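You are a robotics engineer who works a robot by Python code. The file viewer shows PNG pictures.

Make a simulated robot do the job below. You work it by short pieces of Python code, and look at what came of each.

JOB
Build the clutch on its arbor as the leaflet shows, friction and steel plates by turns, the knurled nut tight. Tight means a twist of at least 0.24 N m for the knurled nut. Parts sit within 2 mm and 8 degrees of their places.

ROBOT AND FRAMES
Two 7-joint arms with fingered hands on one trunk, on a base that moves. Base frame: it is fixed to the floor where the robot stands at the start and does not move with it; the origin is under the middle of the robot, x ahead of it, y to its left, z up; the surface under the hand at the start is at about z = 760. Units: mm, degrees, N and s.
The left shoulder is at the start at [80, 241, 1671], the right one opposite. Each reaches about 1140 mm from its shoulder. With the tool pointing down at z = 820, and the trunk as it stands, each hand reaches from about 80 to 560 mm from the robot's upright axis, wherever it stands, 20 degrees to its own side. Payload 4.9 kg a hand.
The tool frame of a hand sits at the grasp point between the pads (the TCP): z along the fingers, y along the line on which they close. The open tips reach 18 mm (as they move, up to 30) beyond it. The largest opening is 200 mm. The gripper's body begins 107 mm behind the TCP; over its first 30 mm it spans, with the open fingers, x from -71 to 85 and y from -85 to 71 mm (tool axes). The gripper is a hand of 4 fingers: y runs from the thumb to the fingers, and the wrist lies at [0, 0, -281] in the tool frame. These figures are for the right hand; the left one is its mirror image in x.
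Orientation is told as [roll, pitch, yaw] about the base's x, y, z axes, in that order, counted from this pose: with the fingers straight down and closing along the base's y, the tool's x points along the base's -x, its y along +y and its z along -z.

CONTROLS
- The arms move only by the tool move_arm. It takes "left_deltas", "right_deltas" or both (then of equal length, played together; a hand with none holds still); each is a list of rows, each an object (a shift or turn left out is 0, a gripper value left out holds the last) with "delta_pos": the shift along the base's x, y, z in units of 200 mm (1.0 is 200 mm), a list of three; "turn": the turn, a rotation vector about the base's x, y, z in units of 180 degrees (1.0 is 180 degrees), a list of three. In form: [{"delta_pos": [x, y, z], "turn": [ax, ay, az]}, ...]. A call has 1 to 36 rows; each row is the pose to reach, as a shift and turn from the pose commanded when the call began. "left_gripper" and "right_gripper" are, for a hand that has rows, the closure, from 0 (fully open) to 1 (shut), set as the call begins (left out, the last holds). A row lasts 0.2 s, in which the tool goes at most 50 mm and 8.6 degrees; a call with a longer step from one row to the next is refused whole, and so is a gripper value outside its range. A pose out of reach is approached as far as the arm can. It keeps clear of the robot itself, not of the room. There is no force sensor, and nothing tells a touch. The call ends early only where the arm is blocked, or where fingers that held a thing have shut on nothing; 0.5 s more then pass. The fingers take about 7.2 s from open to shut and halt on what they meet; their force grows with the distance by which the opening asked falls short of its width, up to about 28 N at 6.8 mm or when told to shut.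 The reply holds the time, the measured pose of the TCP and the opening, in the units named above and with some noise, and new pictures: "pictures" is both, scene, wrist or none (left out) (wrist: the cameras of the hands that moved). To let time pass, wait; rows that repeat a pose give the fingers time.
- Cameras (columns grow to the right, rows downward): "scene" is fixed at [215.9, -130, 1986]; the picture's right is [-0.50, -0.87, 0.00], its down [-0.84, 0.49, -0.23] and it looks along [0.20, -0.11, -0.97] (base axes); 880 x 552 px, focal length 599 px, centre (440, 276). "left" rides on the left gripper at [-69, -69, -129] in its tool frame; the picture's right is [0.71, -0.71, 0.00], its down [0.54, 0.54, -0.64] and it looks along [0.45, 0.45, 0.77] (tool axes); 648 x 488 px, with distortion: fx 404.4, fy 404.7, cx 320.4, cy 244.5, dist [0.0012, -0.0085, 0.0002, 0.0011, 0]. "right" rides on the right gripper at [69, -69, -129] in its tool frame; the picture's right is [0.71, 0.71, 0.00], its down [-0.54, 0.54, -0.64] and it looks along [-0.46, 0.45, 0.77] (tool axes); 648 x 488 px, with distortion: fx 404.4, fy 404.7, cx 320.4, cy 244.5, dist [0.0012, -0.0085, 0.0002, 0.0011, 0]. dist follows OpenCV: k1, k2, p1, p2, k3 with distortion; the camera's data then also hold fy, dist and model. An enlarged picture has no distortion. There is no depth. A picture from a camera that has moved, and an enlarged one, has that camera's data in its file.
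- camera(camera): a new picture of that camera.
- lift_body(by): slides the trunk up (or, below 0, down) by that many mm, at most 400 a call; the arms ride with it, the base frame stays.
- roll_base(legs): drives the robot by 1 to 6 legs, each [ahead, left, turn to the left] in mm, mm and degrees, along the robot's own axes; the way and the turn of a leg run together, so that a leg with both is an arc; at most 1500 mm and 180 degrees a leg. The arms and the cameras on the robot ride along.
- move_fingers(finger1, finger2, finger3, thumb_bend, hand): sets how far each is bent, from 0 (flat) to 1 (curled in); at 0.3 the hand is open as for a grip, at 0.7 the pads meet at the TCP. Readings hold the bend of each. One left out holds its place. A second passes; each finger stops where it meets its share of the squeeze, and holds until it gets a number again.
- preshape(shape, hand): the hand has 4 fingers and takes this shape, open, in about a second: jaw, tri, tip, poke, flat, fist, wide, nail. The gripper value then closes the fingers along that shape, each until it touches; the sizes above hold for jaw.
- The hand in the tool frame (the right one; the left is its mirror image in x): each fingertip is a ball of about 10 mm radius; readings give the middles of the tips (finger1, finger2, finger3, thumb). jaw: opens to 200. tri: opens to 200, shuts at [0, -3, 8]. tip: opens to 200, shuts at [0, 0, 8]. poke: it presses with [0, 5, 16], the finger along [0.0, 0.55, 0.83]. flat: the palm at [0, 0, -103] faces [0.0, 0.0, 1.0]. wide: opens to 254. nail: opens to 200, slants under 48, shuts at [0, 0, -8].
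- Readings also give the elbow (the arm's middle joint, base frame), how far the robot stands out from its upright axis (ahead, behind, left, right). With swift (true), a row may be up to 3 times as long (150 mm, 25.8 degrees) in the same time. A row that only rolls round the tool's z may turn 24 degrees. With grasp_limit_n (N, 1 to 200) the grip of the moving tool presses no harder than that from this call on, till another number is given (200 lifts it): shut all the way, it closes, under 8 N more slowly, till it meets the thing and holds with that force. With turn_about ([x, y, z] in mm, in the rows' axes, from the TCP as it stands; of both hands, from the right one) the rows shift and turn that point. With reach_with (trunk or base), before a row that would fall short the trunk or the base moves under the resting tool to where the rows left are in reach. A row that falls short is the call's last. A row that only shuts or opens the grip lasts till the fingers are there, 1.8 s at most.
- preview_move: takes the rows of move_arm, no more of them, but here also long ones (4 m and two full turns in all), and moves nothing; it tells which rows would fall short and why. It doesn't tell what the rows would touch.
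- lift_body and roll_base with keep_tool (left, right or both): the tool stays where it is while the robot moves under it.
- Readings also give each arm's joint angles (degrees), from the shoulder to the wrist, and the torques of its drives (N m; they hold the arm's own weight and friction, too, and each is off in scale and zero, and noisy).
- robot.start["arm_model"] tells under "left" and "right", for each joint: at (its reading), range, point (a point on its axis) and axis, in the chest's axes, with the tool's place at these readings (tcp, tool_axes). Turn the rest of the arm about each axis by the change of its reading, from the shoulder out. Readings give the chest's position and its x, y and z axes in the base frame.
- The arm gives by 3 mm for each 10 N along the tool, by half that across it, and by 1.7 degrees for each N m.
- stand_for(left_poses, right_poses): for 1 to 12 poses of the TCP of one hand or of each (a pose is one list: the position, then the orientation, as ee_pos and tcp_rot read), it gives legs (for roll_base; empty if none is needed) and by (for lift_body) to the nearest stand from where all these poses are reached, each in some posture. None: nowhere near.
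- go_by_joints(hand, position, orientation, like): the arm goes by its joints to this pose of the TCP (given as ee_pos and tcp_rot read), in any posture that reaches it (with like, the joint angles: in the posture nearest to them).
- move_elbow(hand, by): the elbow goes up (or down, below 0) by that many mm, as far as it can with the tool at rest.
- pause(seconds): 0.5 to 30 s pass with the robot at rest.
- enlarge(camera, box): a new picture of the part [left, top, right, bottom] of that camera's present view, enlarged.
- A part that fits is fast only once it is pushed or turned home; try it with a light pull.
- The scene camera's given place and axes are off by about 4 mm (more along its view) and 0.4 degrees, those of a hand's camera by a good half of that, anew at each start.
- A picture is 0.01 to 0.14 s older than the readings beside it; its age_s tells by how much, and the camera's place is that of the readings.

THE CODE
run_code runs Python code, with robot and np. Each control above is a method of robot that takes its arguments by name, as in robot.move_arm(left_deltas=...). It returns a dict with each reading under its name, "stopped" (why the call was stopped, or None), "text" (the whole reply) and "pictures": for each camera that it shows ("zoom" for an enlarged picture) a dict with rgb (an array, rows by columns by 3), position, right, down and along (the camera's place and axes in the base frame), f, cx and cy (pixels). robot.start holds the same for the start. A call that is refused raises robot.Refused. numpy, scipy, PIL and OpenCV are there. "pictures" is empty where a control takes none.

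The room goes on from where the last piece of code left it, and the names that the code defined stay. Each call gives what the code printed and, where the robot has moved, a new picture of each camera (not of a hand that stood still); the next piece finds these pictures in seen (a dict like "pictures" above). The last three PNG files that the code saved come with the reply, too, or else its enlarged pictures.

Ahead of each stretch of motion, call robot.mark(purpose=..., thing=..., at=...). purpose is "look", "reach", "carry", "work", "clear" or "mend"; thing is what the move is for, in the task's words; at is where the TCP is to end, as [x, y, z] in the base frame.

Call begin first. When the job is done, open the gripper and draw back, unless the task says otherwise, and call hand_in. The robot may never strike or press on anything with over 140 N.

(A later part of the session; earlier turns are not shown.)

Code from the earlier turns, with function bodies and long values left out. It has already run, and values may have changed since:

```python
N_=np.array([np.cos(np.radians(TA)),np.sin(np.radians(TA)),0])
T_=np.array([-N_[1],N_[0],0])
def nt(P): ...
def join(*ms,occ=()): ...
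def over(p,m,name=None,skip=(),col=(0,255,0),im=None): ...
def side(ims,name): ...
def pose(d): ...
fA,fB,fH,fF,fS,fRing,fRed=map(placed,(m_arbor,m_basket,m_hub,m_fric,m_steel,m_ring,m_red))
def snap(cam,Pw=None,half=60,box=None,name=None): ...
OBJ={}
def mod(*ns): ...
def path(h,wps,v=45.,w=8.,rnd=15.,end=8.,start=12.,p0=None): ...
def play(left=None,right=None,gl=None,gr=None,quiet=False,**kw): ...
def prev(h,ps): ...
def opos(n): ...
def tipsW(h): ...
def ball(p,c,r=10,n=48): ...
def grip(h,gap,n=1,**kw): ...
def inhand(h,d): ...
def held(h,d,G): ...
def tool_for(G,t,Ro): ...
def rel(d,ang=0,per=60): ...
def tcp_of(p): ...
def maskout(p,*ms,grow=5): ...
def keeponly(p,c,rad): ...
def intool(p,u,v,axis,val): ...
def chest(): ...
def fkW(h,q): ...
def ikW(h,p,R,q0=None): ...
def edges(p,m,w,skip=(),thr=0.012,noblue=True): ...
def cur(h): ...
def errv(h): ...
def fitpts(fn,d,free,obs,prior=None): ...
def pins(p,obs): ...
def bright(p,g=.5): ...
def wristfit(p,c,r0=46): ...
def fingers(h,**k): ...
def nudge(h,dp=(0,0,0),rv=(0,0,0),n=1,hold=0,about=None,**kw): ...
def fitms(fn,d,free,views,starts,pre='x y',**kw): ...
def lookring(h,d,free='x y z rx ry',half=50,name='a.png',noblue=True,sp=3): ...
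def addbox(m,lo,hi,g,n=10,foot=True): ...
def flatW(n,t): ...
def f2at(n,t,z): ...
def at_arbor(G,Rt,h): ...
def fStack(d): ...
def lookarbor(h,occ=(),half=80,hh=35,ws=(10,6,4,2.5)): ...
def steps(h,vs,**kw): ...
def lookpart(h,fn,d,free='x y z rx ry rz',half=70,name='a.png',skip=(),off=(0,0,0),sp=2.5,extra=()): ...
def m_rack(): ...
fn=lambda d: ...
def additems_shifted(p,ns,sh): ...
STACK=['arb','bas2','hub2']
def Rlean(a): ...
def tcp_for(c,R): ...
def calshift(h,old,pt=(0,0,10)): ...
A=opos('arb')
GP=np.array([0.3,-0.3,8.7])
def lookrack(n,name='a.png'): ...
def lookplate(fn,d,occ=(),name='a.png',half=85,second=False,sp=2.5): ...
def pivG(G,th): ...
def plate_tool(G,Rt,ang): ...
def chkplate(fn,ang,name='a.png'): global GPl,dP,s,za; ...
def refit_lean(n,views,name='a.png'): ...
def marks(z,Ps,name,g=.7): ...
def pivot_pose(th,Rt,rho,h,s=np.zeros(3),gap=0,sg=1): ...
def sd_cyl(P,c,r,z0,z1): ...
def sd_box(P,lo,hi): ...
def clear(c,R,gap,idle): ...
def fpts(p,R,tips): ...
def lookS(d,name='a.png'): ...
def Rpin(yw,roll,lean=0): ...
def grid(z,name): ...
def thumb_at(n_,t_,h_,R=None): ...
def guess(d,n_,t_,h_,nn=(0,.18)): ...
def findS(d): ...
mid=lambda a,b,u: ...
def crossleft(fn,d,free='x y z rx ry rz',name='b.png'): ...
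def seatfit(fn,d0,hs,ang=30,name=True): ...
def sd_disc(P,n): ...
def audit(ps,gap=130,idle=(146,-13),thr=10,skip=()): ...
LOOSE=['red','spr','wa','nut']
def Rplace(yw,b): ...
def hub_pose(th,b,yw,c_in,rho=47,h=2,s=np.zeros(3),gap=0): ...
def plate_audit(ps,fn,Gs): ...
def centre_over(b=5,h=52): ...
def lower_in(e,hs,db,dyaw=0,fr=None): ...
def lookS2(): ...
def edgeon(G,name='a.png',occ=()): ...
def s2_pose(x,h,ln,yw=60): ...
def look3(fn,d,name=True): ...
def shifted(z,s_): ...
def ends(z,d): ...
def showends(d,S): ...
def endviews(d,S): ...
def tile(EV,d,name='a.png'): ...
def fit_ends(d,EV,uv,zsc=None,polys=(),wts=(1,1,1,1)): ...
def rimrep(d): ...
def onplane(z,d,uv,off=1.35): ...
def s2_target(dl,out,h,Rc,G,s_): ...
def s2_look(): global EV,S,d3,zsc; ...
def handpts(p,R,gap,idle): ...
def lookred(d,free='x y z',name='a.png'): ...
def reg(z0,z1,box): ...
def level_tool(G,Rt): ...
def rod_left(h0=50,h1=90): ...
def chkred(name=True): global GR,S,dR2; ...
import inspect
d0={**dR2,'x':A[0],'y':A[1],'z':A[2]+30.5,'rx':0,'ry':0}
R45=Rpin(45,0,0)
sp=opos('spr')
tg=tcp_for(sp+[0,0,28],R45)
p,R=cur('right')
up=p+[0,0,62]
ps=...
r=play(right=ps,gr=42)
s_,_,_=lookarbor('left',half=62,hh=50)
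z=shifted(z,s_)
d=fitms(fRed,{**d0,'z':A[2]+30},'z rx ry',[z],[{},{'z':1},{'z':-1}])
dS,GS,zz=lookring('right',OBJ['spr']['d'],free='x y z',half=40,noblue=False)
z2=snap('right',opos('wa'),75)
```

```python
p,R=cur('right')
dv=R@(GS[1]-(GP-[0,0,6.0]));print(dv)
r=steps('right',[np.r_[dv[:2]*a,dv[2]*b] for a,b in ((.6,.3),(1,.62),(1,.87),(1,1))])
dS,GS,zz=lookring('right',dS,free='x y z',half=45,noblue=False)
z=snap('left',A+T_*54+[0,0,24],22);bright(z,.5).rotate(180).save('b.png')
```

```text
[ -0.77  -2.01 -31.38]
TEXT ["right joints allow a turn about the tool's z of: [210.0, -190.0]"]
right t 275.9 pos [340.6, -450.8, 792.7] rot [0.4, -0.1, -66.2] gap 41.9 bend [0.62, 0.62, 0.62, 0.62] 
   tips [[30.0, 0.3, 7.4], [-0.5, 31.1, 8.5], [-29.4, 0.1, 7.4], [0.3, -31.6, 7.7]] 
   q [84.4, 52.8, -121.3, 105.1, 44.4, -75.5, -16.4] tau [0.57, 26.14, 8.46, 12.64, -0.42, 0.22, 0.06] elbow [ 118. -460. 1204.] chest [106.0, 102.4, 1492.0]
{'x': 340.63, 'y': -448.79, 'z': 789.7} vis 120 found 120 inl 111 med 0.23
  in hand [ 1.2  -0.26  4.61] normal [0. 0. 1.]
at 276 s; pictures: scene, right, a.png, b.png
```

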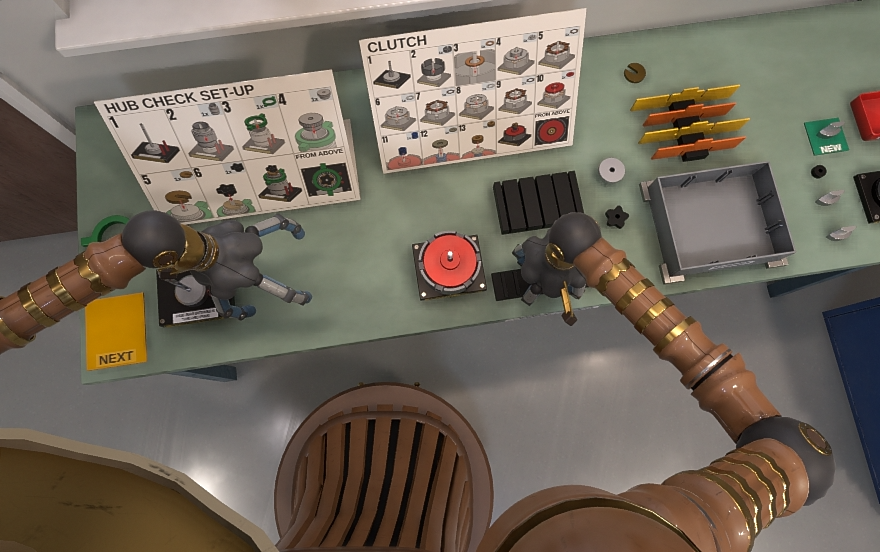

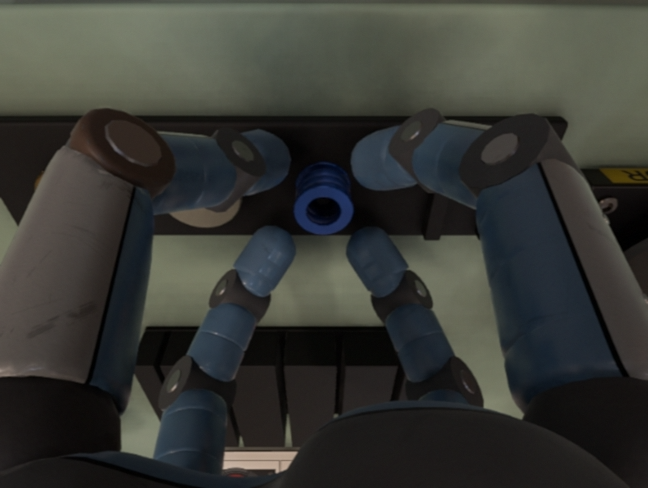

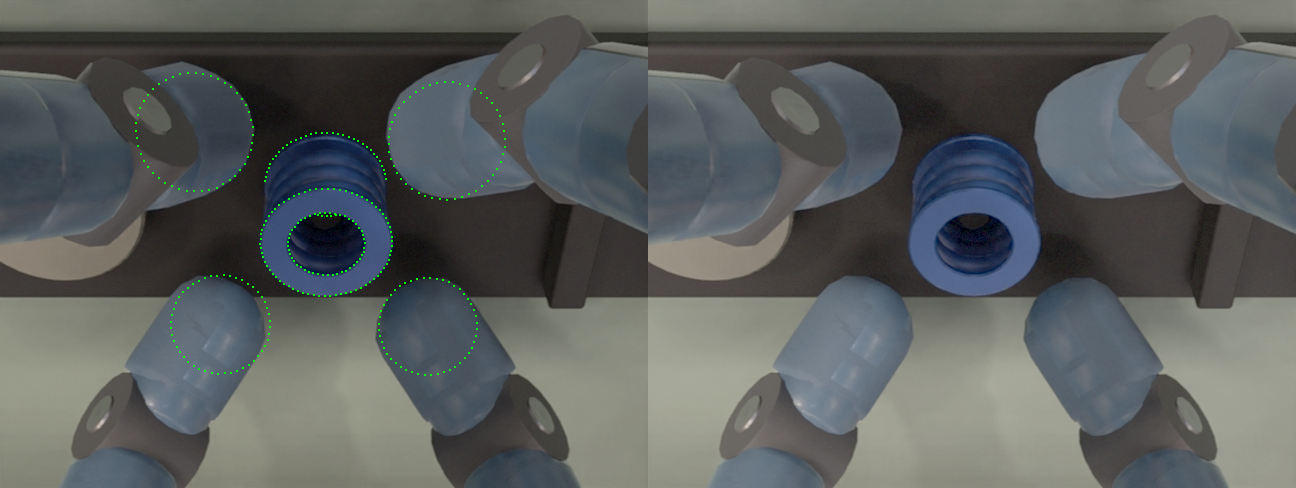

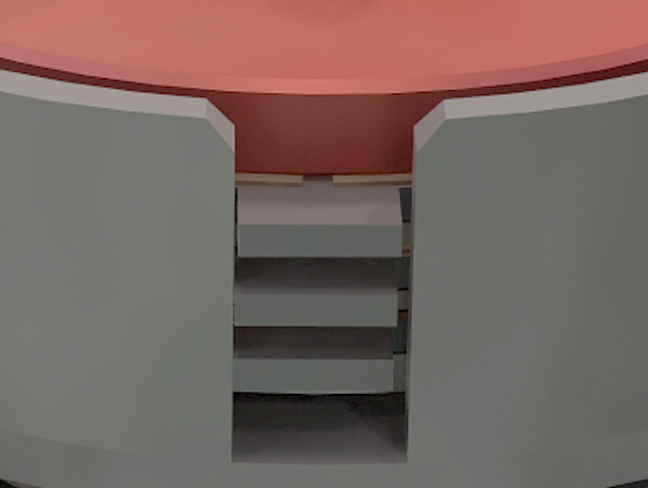

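```python
p,R=cur('right')
dv=R@(GS[1]-(GP-[0,0,5.8]));print(dv)
r=steps('right',[dv]*6,right_gripper=1-8/200,grasp_limit_n=16)
dS,GS,zz=lookring('right',dS,free='x y z rx ry',half=45,noblue=False)
```

```text
[-0.31  0.84 -1.71]
TEXT ["right joints allow a turn about the tool's z of: [210.0, -190.0]"]
right t 277.2 pos [339.3, -450.1, 790.1] rot [0.4, -0.1, -66.2] gap 18.1 bend [0.66, 0.66, 0.67, 0.67] 
   tips [[18.6, 0.3, 7.4], [-0.6, 20.4, 7.5], [-18.4, 0.7, 8.5], [0.1, -18.5, 8.8]] 
   q [84.6, 52.7, -121.5, 105.0, 44.2, -75.3, -16.5] tau [-0.34, 25.59, 8.91, 12.15, -0.28, 0.2, 0.02] elbow [ 117. -458. 1203.] chest [106.0, 102.4, 1492.0]
{'x': 340.93, 'y': -449.67, 'z': 789.38, 'rx': -0.19, 'ry': -1.45} vis 120 found 116 inl 91 med 0.44
  in hand [-0.56  1.18  3.14] normal [-0.02 -0.01  1.  ]
at 277 s; pictures: scene, right, a.png
```

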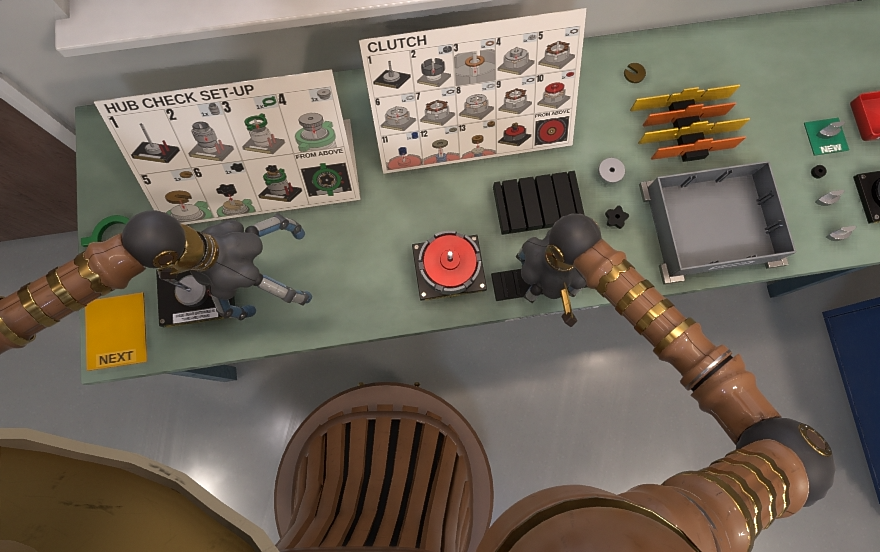

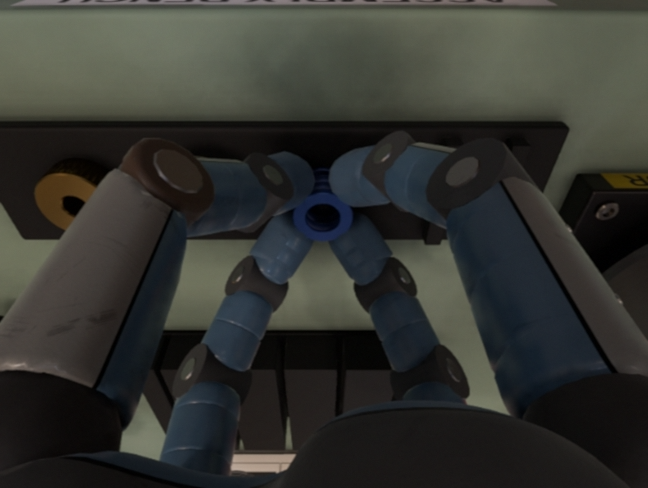

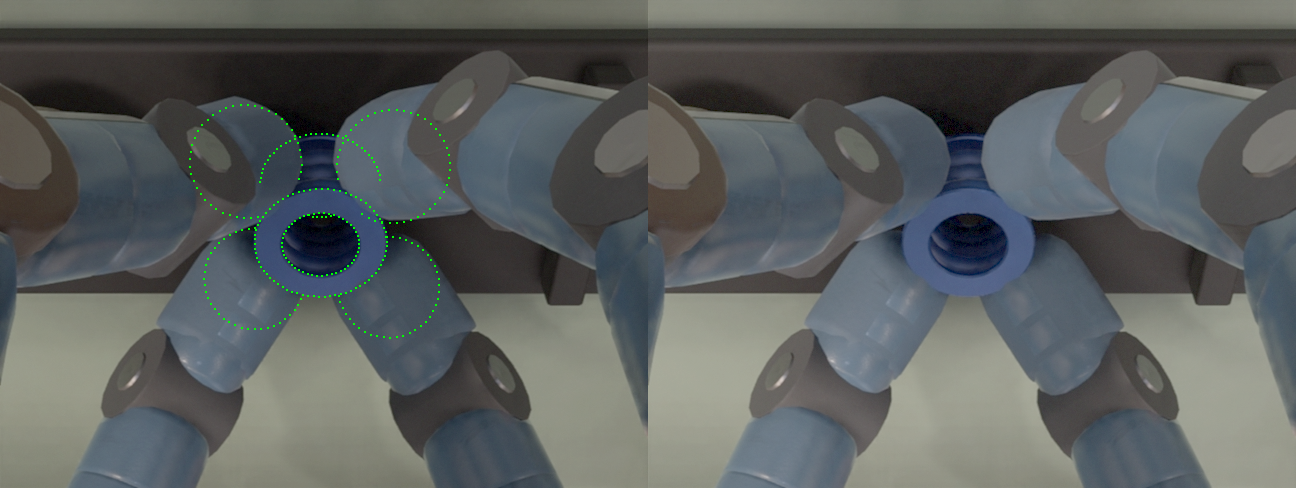

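```python
LOOSE.remove('spr')
p,R=cur('right')
tg=A+[0,0,90.7+20+5]-R@GS[1]
ps=path('right',[(p+[0,0,22],R,10),(p+[0,0,50],R,30),(np.r_[p[:2]*.5+tg[:2]*.5,tg[2]+8],R),(tg+[0,0,10],R),(tg,R)],rnd=25,start=8)
audit(ps,gap=20,idle=None,thr=8)
robot.mark(purpose='carry',thing='spring',at=(A+[0,0,69]-R@GS[1]).tolist())
r=play(right=ps)
def chkring(d,G,noblue=True,half=30,hh=None,free='x y z rx ry'):
    d=held('right',d,G)
    z=snap('right',pose(d)[1],45);z['_occ']=[]
    d=fitms(fRing,d,free,[z],[{}],skip=('bot','inb'),noblue=noblue);G=inhand('right',d);print('in hand',G[1])
    sR,zR,MR=lookarbor('right',occ=[mod('red')],half=85,hh=30)
    sL,zL,ML=lookarbor('left',occ=[mod('red')],half=62,hh=58)
    d={**d,'x':d['x']-sR[0],'y':d['y']-sR[1],'z':d['z']-sR[2]};print('right only',nt(pose(d)[1]-A),'tilt',np.degrees(nt(pose(d)[0][:,2])[:2]))
    zl=shifted(snap('left',pose(d)[1]-[0,0,d['h']/2+5],half),sL)
    M=join(mod(*STACK),fRing(d))
    side([over(shifted(z,sR),M,im=bright(z,.6)),over(zl,M,im=bright(zl,.6)).rotate(180)],'a.png')
    bright(zl,.6).rotate(180).save('b.png')
    return d,G,shifted(z,sR),zl
dS,GS,zr,zl=chkring(dS,GS,noblue=False)
```

```text
0 [ 479.63 -295.1   792.45] {}
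1 [ 479.63 -295.08  801.97] {}
2 [ 479.87 -294.28  821.19] {}
3 [ 484.92 -277.19  848.08] {}
4 [ 494.39 -245.11  874.06] {}
5 [ 504.   -212.56  899.62] {}
6 [ 513.96 -178.84  908.85] {}
7 [ 522.36 -150.41  909.53] {}
8 [ 528.7  -128.93  909.69] {}
9 [ 532.81 -114.99  906.14] {}
10 [ 534.34 -109.82  900.41] {}
TEXT ["right joints allow a turn about the tool's z of: [270.0, -210.0]"]
right t 280.6 pos [457.5, -297.3, 906.8] rot [0.4, -0.2, -66.2] gap 18.2 bend [0.67, 0.66, 0.67, 0.67] 
   tips [[18.6, 0.3, 7.4], [0.0, 20.0, 7.9], [-17.7, 0.1, 7.4], [-0.2, -17.0, 8.9]] 
   q [63.1, 47.4, -108.1, 116.4, 44.3, -95.0, 4.3] tau [0.14, 23.31, 8.65, 13.29, -0.33, 0.19, 0.0] elbow [ 239. -406. 1180.] chest [107.5, 103.0, 1490.6]
   rows 11 miss [-0.11 -0.56 -0.47] [-0.03  0.05  0.04]
{'x': 459.51, 'y': -297.42, 'z': 905.53, 'rx': -1.13, 'ry': 0.52} vis 120 found 111 inl 69 med 0.72
in hand [-0.53  1.5   3.12]
{'x': -0.18, 'y': -0.37, 'z': 0.26} vis 180 found 152 inl 122 med 0.51
{'x': -0.06, 'y': -0.2, 'z': -0.93} vis 177 found 155 inl 144 med 0.18
right only [  0.34   0.1  114.99] tilt [-1.31  0.95]
at 281 s; pictures: scene, right, a.png, b.png
```

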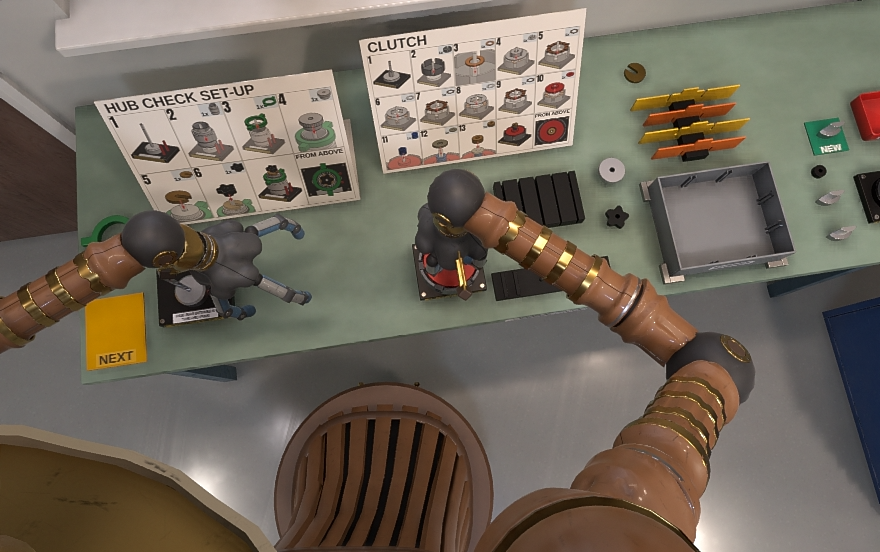

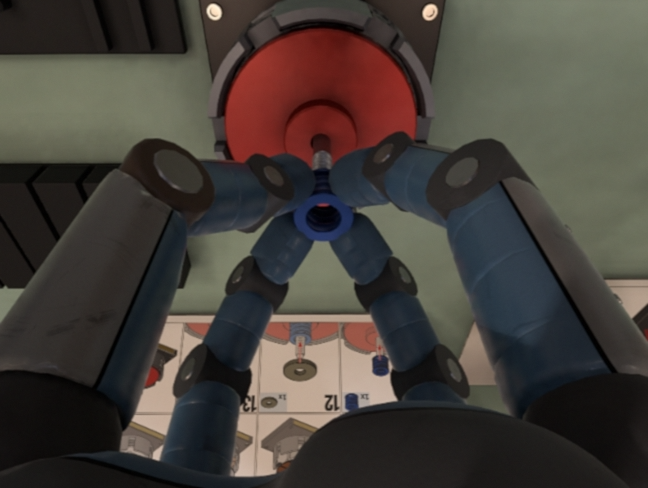

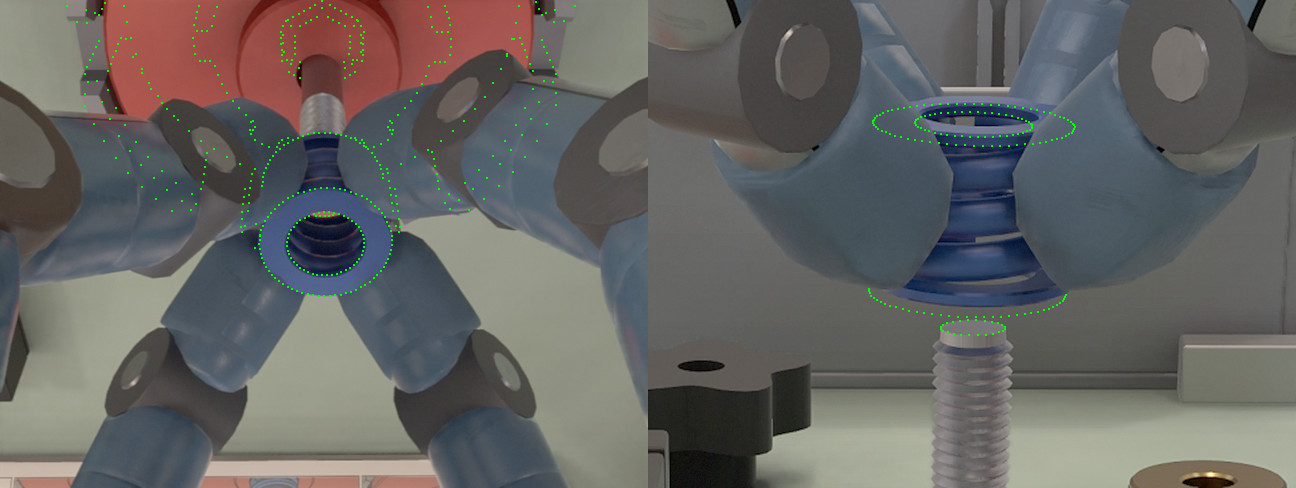

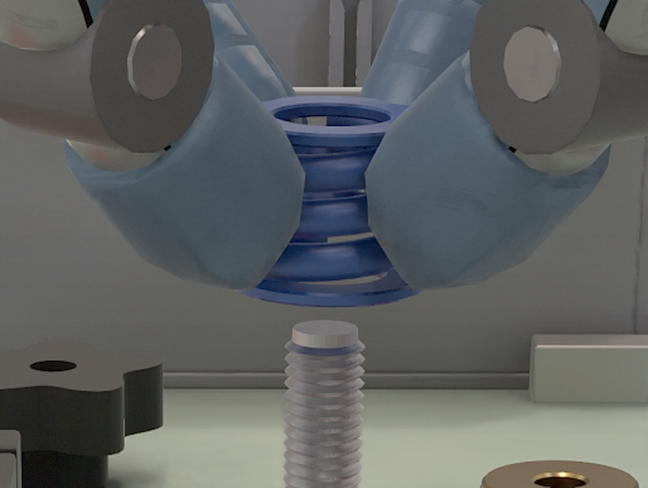

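```python
c=0.5*N_
r=steps('right',[c+[0,0,-z] for z in (4,8,14,22,30,37,42,45,46)])
dS,GS,zr,zl=chkring(dS,GS,noblue=False)
```

```text
TEXT ["right joints allow a turn about the tool's z of: [210.0, -210.0]"]
right t 282.6 pos [459.6, -298.3, 862.0] rot [0.3, -0.1, -66.2] gap 18.1 bend [0.67, 0.66, 0.67, 0.67] 
   tips [[18.6, 0.3, 7.4], [0.0, 20.0, 7.9], [-18.2, -0.3, 8.2], [-0.2, -17.0, 8.9]] 
   q [63.2, 46.4, -111.4, 111.8, 42.1, -90.1, 3.1] tau [0.16, 21.87, 8.3, 13.3, -0.41, 0.28, -0.06] elbow [ 236. -402. 1171.] chest [106.9, 103.2, 1489.6]
{'x': 458.67, 'y': -297.89, 'z': 860.17, 'rx': 1.31, 'ry': 1.48} vis 120 found 106 inl 74 med 0.46
in hand [-0.18  0.99  2.61]
{'x': -1.05, 'y': -0.42, 'z': -0.28} vis 225 found 201 inl 170 med 0.36
{'x': -0.01, 'y': 0.04, 'z': -0.8} vis 174 found 144 inl 129 med 0.18
right only [ 0.51 -0.28 70.16] tilt [0.54 0.34]
at 283 s; pictures: scene, right, a.png, b.png
```

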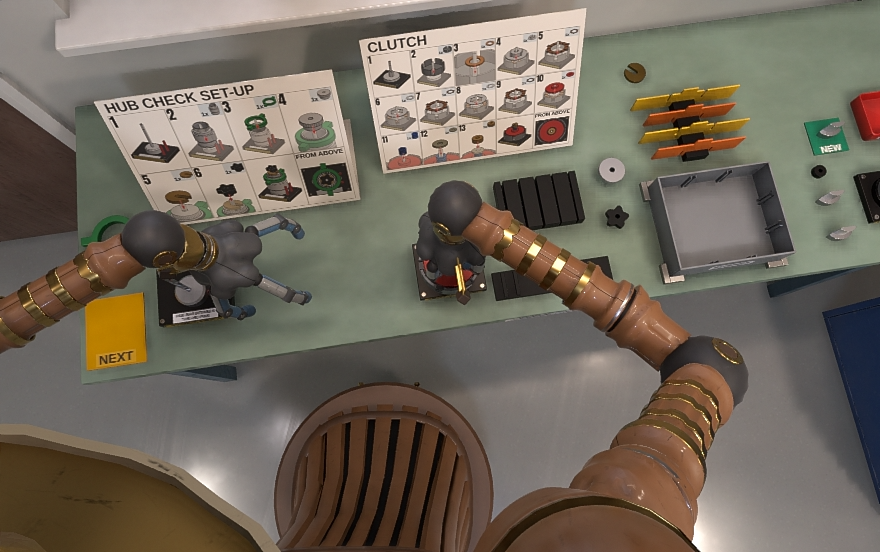

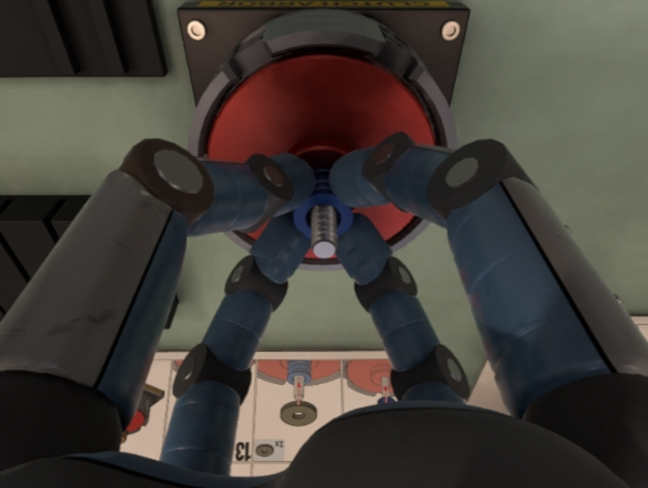

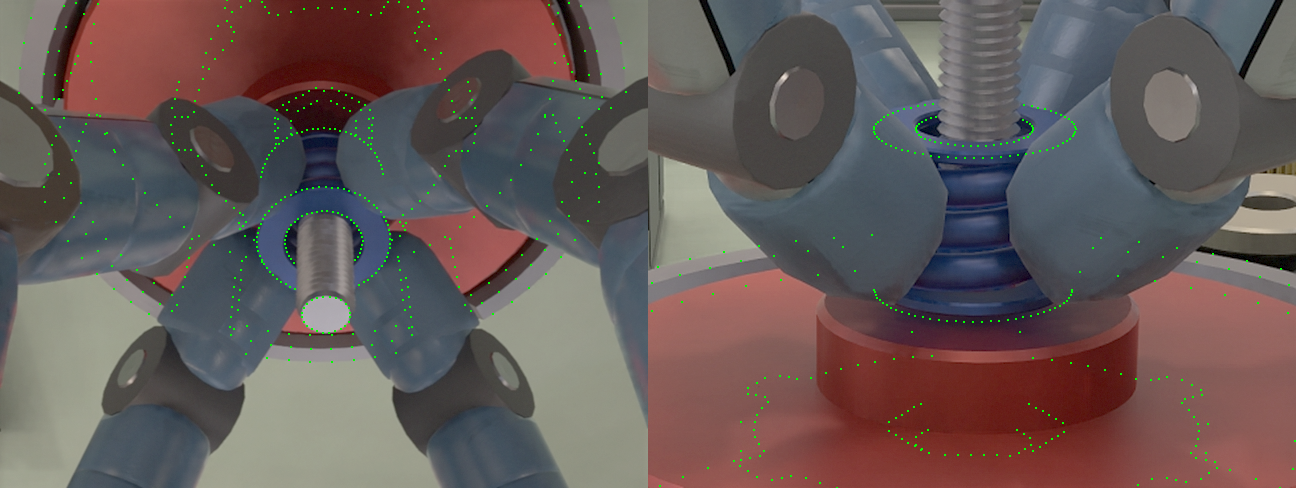

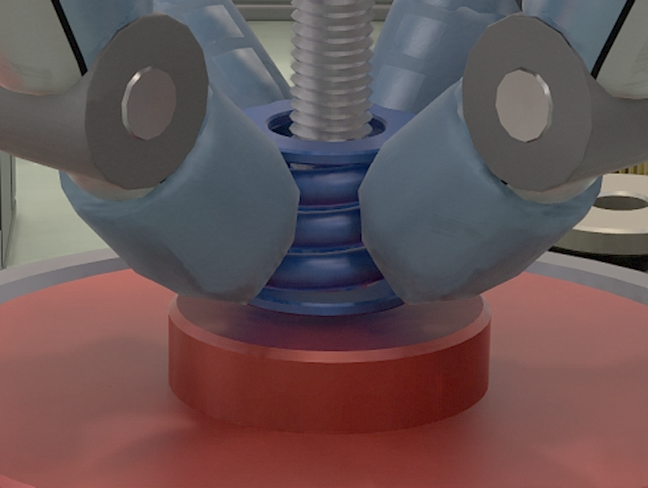

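```python
r=steps('right',[-0.3*N_+[0,0,-1.6]])
p,R=cur('right')
robot.mark(purpose='clear',thing='spring',at=(p+[0,0,48]).tolist())
r=grip('right',46,n=1)
p,R=cur('right');wa=opos('wa')
tg=tcp_for(wa+[0,0,22],R45);up=p+[0,0,50]
ps=path('right',[(up,R45,25),(np.r_[tg[:2]*.5+up[:2]*.5,up[2]-12],R45),(tg+[0,0,20],R45),(tg,R45)],rnd=25)
audit(ps,gap=46,idle=None,thr=14)
robot.mark(purpose='reach',thing='washer',at=tcp_for(wa,R45).tolist())
r=play(right=ps)
dW,GW,zz=lookring('right',OBJ['wa']['d'],free='x y z',half=45,noblue=True)
z=snap('left',A+[0,0,62],40);bright(z,.6).rotate(180).save('b.png')
z=snap('left',wa,45);bright(z,.5).rotate(180).save('c.png')
```

```text
TEXT ["right joints allow a turn about the tool's z of: [210.0, -210.0]"]
right t 283.0 pos [458.6, -297.3, 859.4] rot [0.4, -0.2, -66.3] gap 18.1 bend [0.67, 0.66, 0.67, 0.67] 
   tips [[18.6, 0.3, 7.4], [0.0, 20.0, 7.9], [-18.2, -0.3, 8.2], [-0.2, -17.0, 8.9]] 
   q [63.2, 46.3, -111.5, 111.6, 42.0, -89.9, 3.1] tau [-0.16, 22.34, 8.42, 13.87, -0.38, 0.22, 0.04] elbow [ 235. -401. 1170.] chest [107.0, 103.2, 1489.6]
TEXT ["right joints allow a turn about the tool's z of: [210.0, -210.0]"]
right t 284.4 pos [458.5, -297.3, 859.6] rot [0.2, -0.2, -66.3] gap 46.9 bend [0.61, 0.61, 0.61, 0.6] 
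   tips [[31.9, -0.4, 8.1], [0.5, 32.5, 7.9], [-31.8, 0.0, 8.8], [-0.2, -32.7, 9.1]] 
   q [63.2, 46.4, -111.5, 111.6, 42.0, -89.9, 3.1] tau [-0.18, 22.46, 8.37, 13.41, -0.3, 0.21, 0.03] elbow [ 232. -401. 1170.] chest [106.9, 103.2, 1489.6]
0 [ 535.08 -111.01  865.48] {}
1 [ 534.81 -112.02  888.62] {}
2 [ 528.53 -137.47  899.5 ] {'f rod': 10.8}
3 [ 518.16 -179.56  895.29] {}
4 [ 507.68 -222.09  890.09] {}
5 [ 498.11 -260.95  872.22] {}
6 [ 489.95 -294.06  853.45] {}
7 [ 483.41 -320.62  838.37] {}
8 [ 478.74 -339.57  825.35] {}
9 [ 477.09 -346.28  811.36] {}
10 [ 476.84 -347.3   803.27] {}
TEXT ["right joints allow a turn about the tool's z of: [220.0, -180.0]"]
right t 287.8 pos [320.7, -495.6, 811.4] rot [0.1, 0.2, -66.2] gap 46.9 bend [0.61, 0.61, 0.61, 0.6] 
   tips [[31.9, -0.4, 8.1], [0.5, 32.5, 7.9], [-31.8, 0.0, 8.8], [-0.2, -32.7, 9.1]] 
   q [86.7, 55.6, -118.8, 104.3, 48.5, -75.6, -21.8] tau [0.59, 28.4, 9.42, 11.75, -0.43, 0.18, 0.07] elbow [  99. -474. 1219.] chest [106.8, 102.6, 1489.4]
   rows 11 miss [ 1.13  0.94 -0.78] [ 0.28 -0.04  0.16]
{'x': 316.7, 'y': -496.33, 'z': 781.0} vis 116 found 112 inl 107 med 0.13
  in hand [ 0.84 -2.38 30.18] normal [0. 0. 1.]
at 288 s; pictures: scene, right, a.png, b.png, c.png
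```

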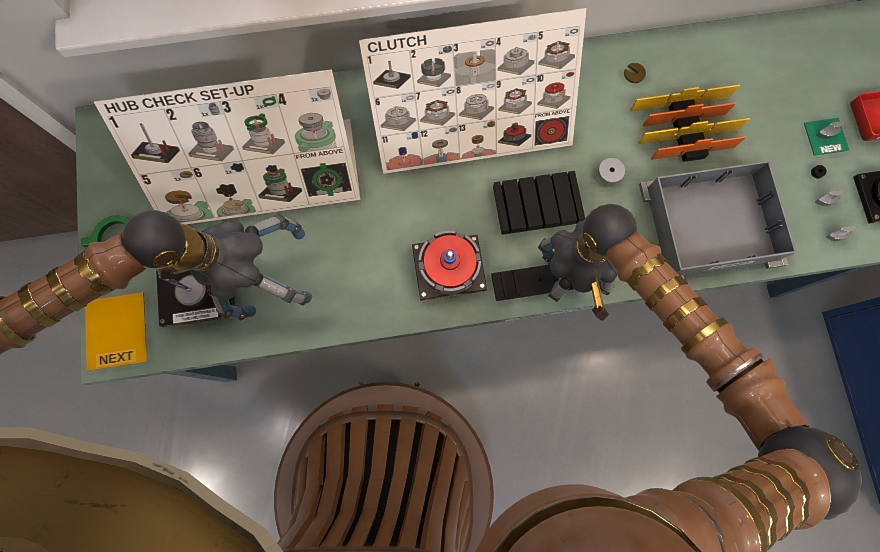

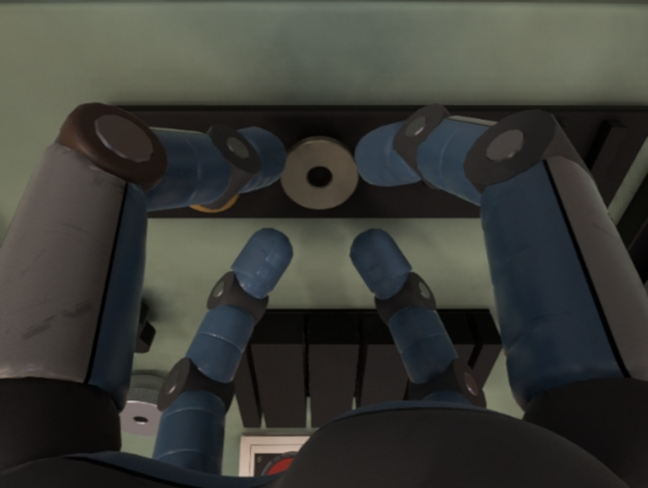

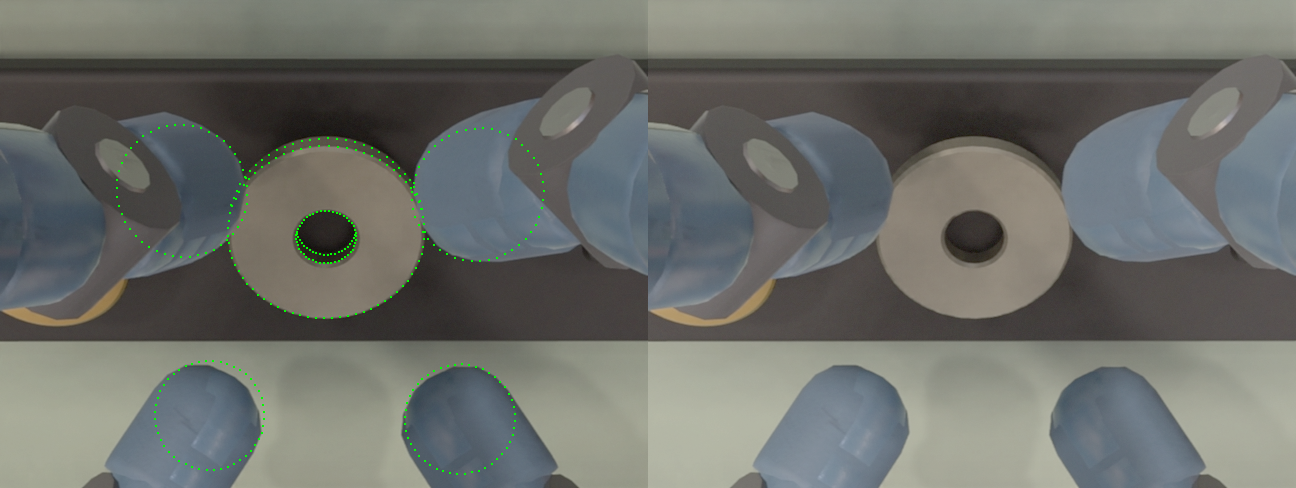

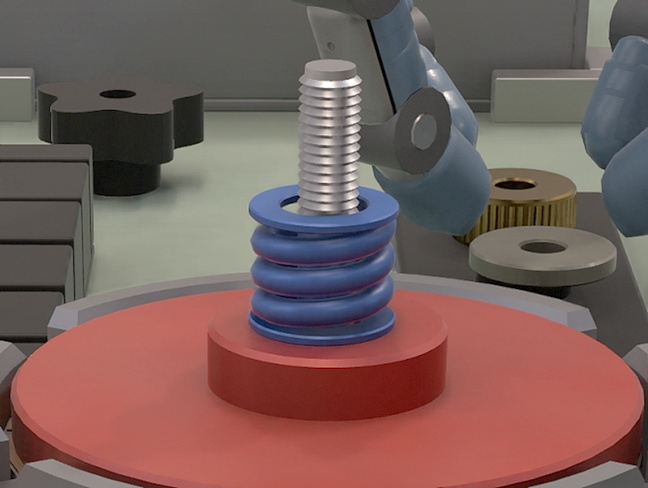

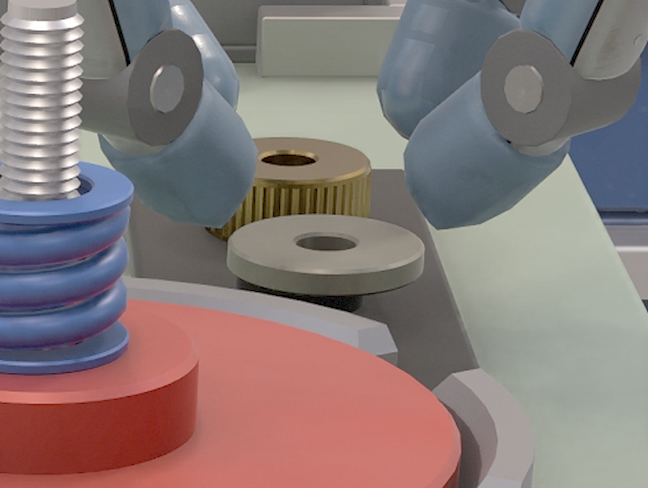

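```python
dW['h']=4
p,R=cur('right')
dv=R@(GW[1]-(GP-[0,0,0.6]));print(dv)
r=steps('right',[np.r_[dv[:2]*a,dv[2]*b] for a,b in ((.7,.35),(1,.7),(1,.92),(1,1))],right_gripper=1-41/200)
dW,GW,zz=lookring('right',dW,free='x y z',half=45,noblue=True)
z=snap('left',wa,45);over(z,join(fRing(dW),*[ball(z,c) for c in tipsW('right')]),im=bright(z,.5)).rotate(180).save('c.png')
```

```text
[ -2.11  -0.24 -22.09]
TEXT ["right joints allow a turn about the tool's z of: [220.0, -180.0]"]
right t 288.9 pos [318.1, -497.3, 789.2] rot [0.1, 0.2, -66.2] gap 40.5 bend [0.62, 0.62, 0.62, 0.62] 
   tips [[30.5, -0.2, 8.3], [-0.1, 29.5, 6.8], [-30.9, 0.3, 8.4], [0.0, -30.4, 8.0]] 
   q [86.7, 54.4, -119.9, 101.7, 47.5, -73.6, -22.7] tau [0.63, 27.17, 9.1, 11.8, -0.4, 0.2, 0.05] elbow [ 103. -472. 1214.] chest [106.7, 102.5, 1489.4]
{'x': 317.4, 'y': -497.63, 'z': 780.59} vis 119 found 119 inl 119 med 0.16
  in hand [ 0.07 -0.11  8.13] normal [0. 0. 1.]
at 289 s; pictures: scene, right, a.png, c.png
```

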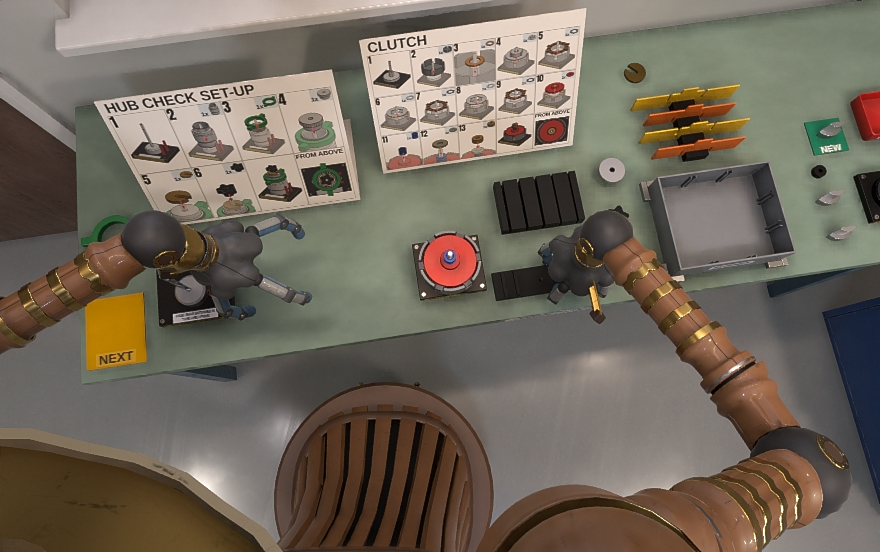

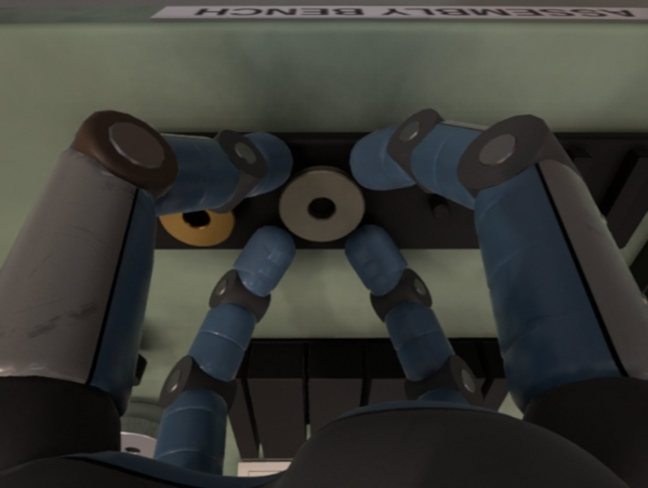

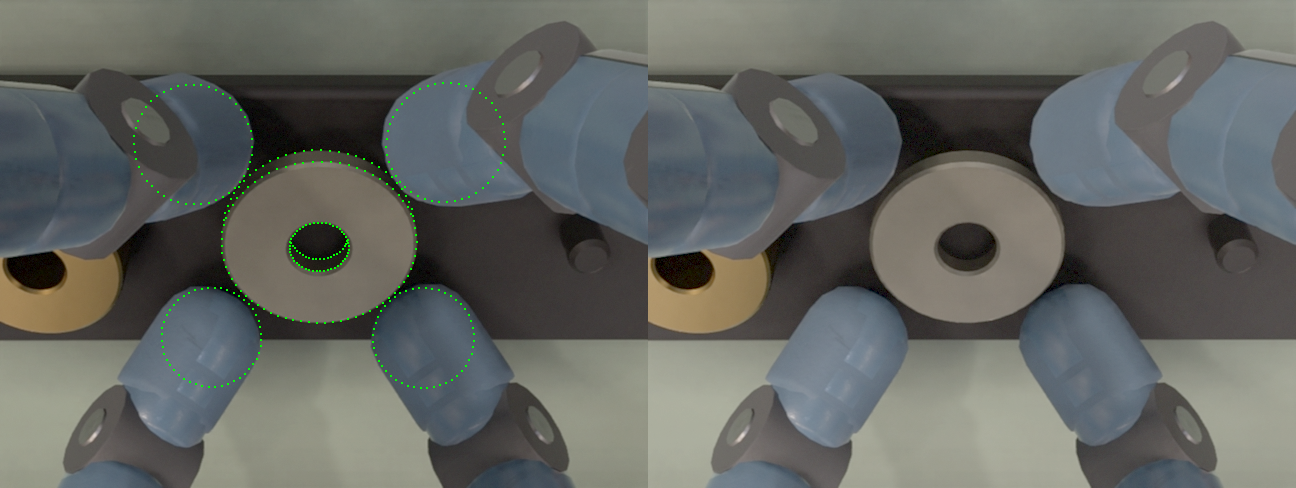

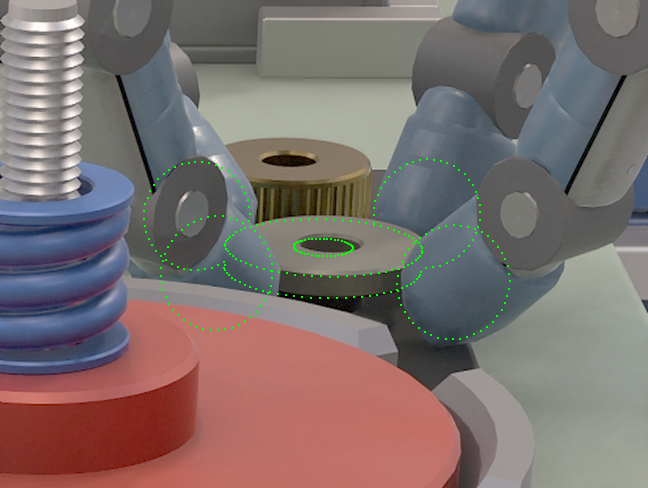

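```python
r=grip('right',26,n=2,grasp_limit_n=8)
dW,GW,zz=lookring('right',dW,free='x y z rx ry',half=45,noblue=True)
z=snap('left',wa,45);bright(z,.5).rotate(180).save('c.png')
```

```text
TEXT ["right joints allow a turn about the tool's z of: [220.0, -180.0]"]
right t 290.4 pos [318.1, -497.3, 789.3] rot [0.1, 0.2, -66.2] gap 33.6 bend [0.64, 0.64, 0.64, 0.63] 
   tips [[24.9, 0.5, 6.9], [0.3, 25.1, 7.3], [-25.3, -0.7, 7.4], [-0.1, -23.3, 6.9]] 
   q [86.7, 54.4, -119.9, 101.7, 47.4, -73.6, -22.6] tau [-0.01, 27.35, 9.05, 11.82, -0.16, 0.14, 0.01] elbow [ 103. -472. 1214.] chest [106.7, 102.5, 1489.4]
{'x': 317.95, 'y': -498.11, 'z': 782.19, 'rx': -0.17, 'ry': -0.46} vis 89 found 87 inl 86 med 0.18
  in hand [-0.63  0.22  6.68] normal [-0.01 -0.    1.  ]
at 290 s; pictures: scene, right, a.png, c.png
```

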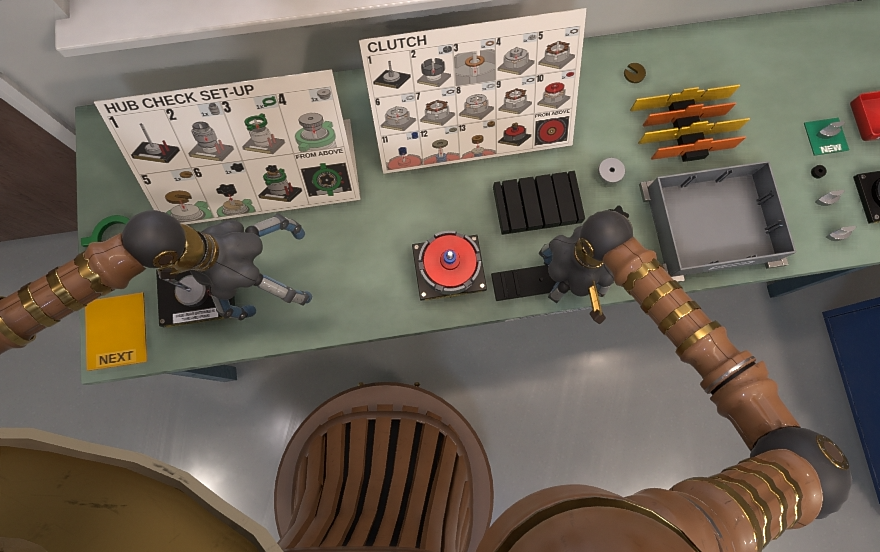

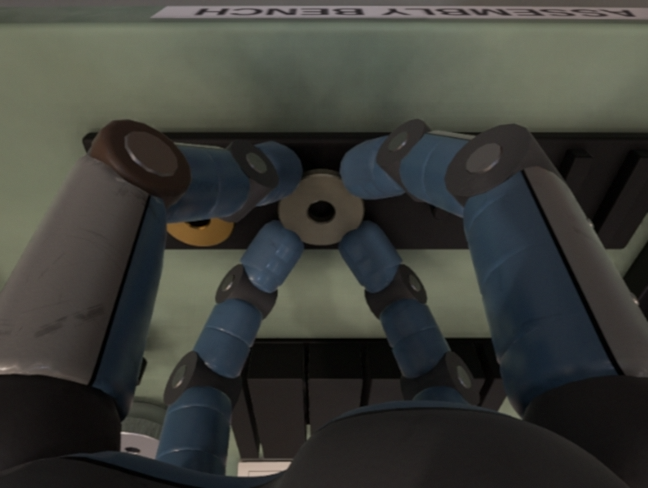

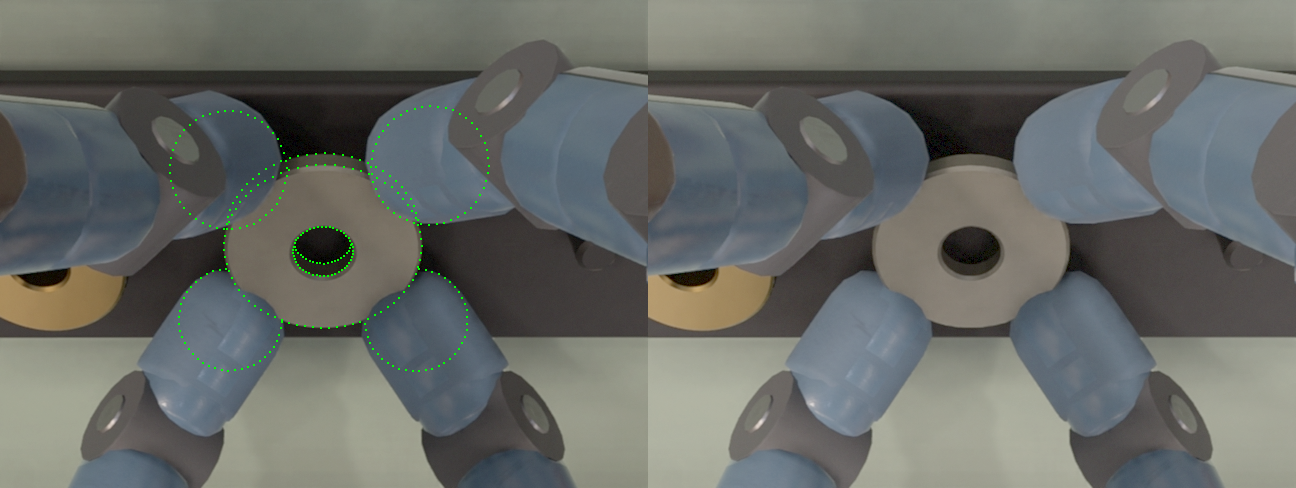

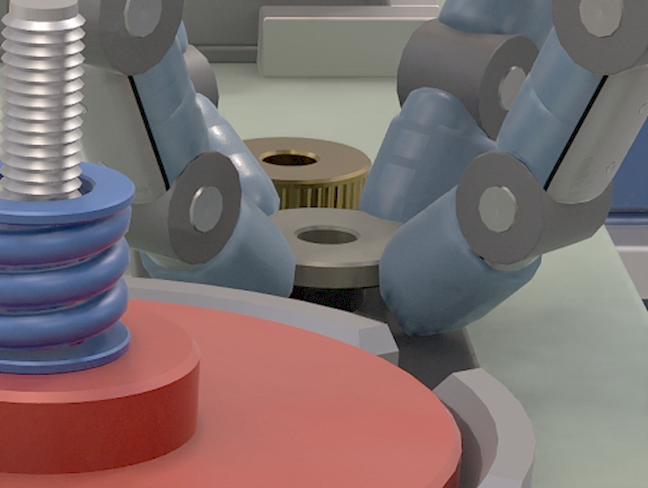

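```python
LOOSE.remove('wa')
OBJ['spr']['d']={**OBJ['spr']['d'],'x':A[0],'y':A[1],'z':A[2]+68.8}
p,R=cur('right')
tg=A+[0,0,90.7+4+3.5]-R@GW[1]
ps=path('right',[(p+[0,0,16],R,10),(p+[0,0,45],R,30),(np.r_[p[:2]*.45+tg[:2]*.55,tg[2]+14],R),(tg+[0,0,17],R),(tg,R)],rnd=20,start=8)
audit(ps,gap=33,idle=None,thr=8)
robot.mark(purpose='carry',thing='washer',at=(A+[0,0,73]-R@GW[1]).tolist())
r=play(right=ps)
dW,GW,zr,zl=chkring(dW,GW,noblue=True)
dl=fitms(fRing,dW,'x y z rx ry',[zl],[{},{'z':1}],skip=('inb',),noblue=True);print('left only',nt(pose(dl)[1]-A),np.degrees(nt(pose(dl)[0][:,2])[:2]))
```

```text
0 [ 476.44 -347.87  788.66] {}
1 [ 476.44 -347.86  800.17] {}
2 [ 477.61 -343.09  825.24] {}
3 [ 484.94 -313.16  845.07] {}
4 [ 493.7  -277.38  865.59] {}
5 [ 502.47 -241.59  886.1 ] {}
6 [ 511.63 -204.21  900.58] {}
7 [ 520.13 -169.51  901.78] {}
8 [ 526.96 -141.62  902.55] {}
9 [ 532.12 -120.56  902.48] {}
10 [ 534.65 -110.2   894.03] {}
11 [ 534.92 -109.11  886.46] {}
TEXT ["right joints allow a turn about the tool's z of: [270.0, -210.0]"]
right t 293.8 pos [457.7, -296.1, 893.8] rot [-0.2, 0.4, -66.3] gap 33.0 bend [0.64, 0.64, 0.64, 0.64] 
   tips [[24.1, -0.5, 7.1], [0.3, 25.1, 7.3], [-24.6, 0.2, 7.5], [-0.1, -25.3, 7.9]] 
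   q [62.6, 47.1, -108.8, 114.8, 44.2, -94.1, 4.1] tau [0.25, 23.18, 8.61, 13.5, -0.17, 0.25, 0.0] elbow [ 239. -404. 1176.] chest [108.1, 104.2, 1490.7]
   rows 12 miss [-1.19  1.12 -0.12] [-0.15  0.14  0.03]
{'x': 458.76, 'y': -296.42, 'z': 886.95, 'rx': 0.39, 'ry': -0.11} vis 94 found 89 inl 80 med 0.27
in hand [-1.35  0.59  8.09]
{'x': -0.8, 'y': -0.35, 'z': -0.06} vis 219 found 173 inl 138 med 0.37
{'x': -0.27, 'y': -0.4, 'z': -1.03} vis 174 found 142 inl 126 med 0.32
right only [-0.15  0.97 96.73] tilt [-0.37 -0.23]
{'x': 479.42, 'y': -246.9, 'z': 900.25, 'rx': 2.25, 'ry': -0.51} vis 79 found 78 inl 52 med 0.64
left only [  0.45  53.99 109.97] [-0.07 -2.11]
at 294 s; pictures: scene, right, a.png, b.png
```

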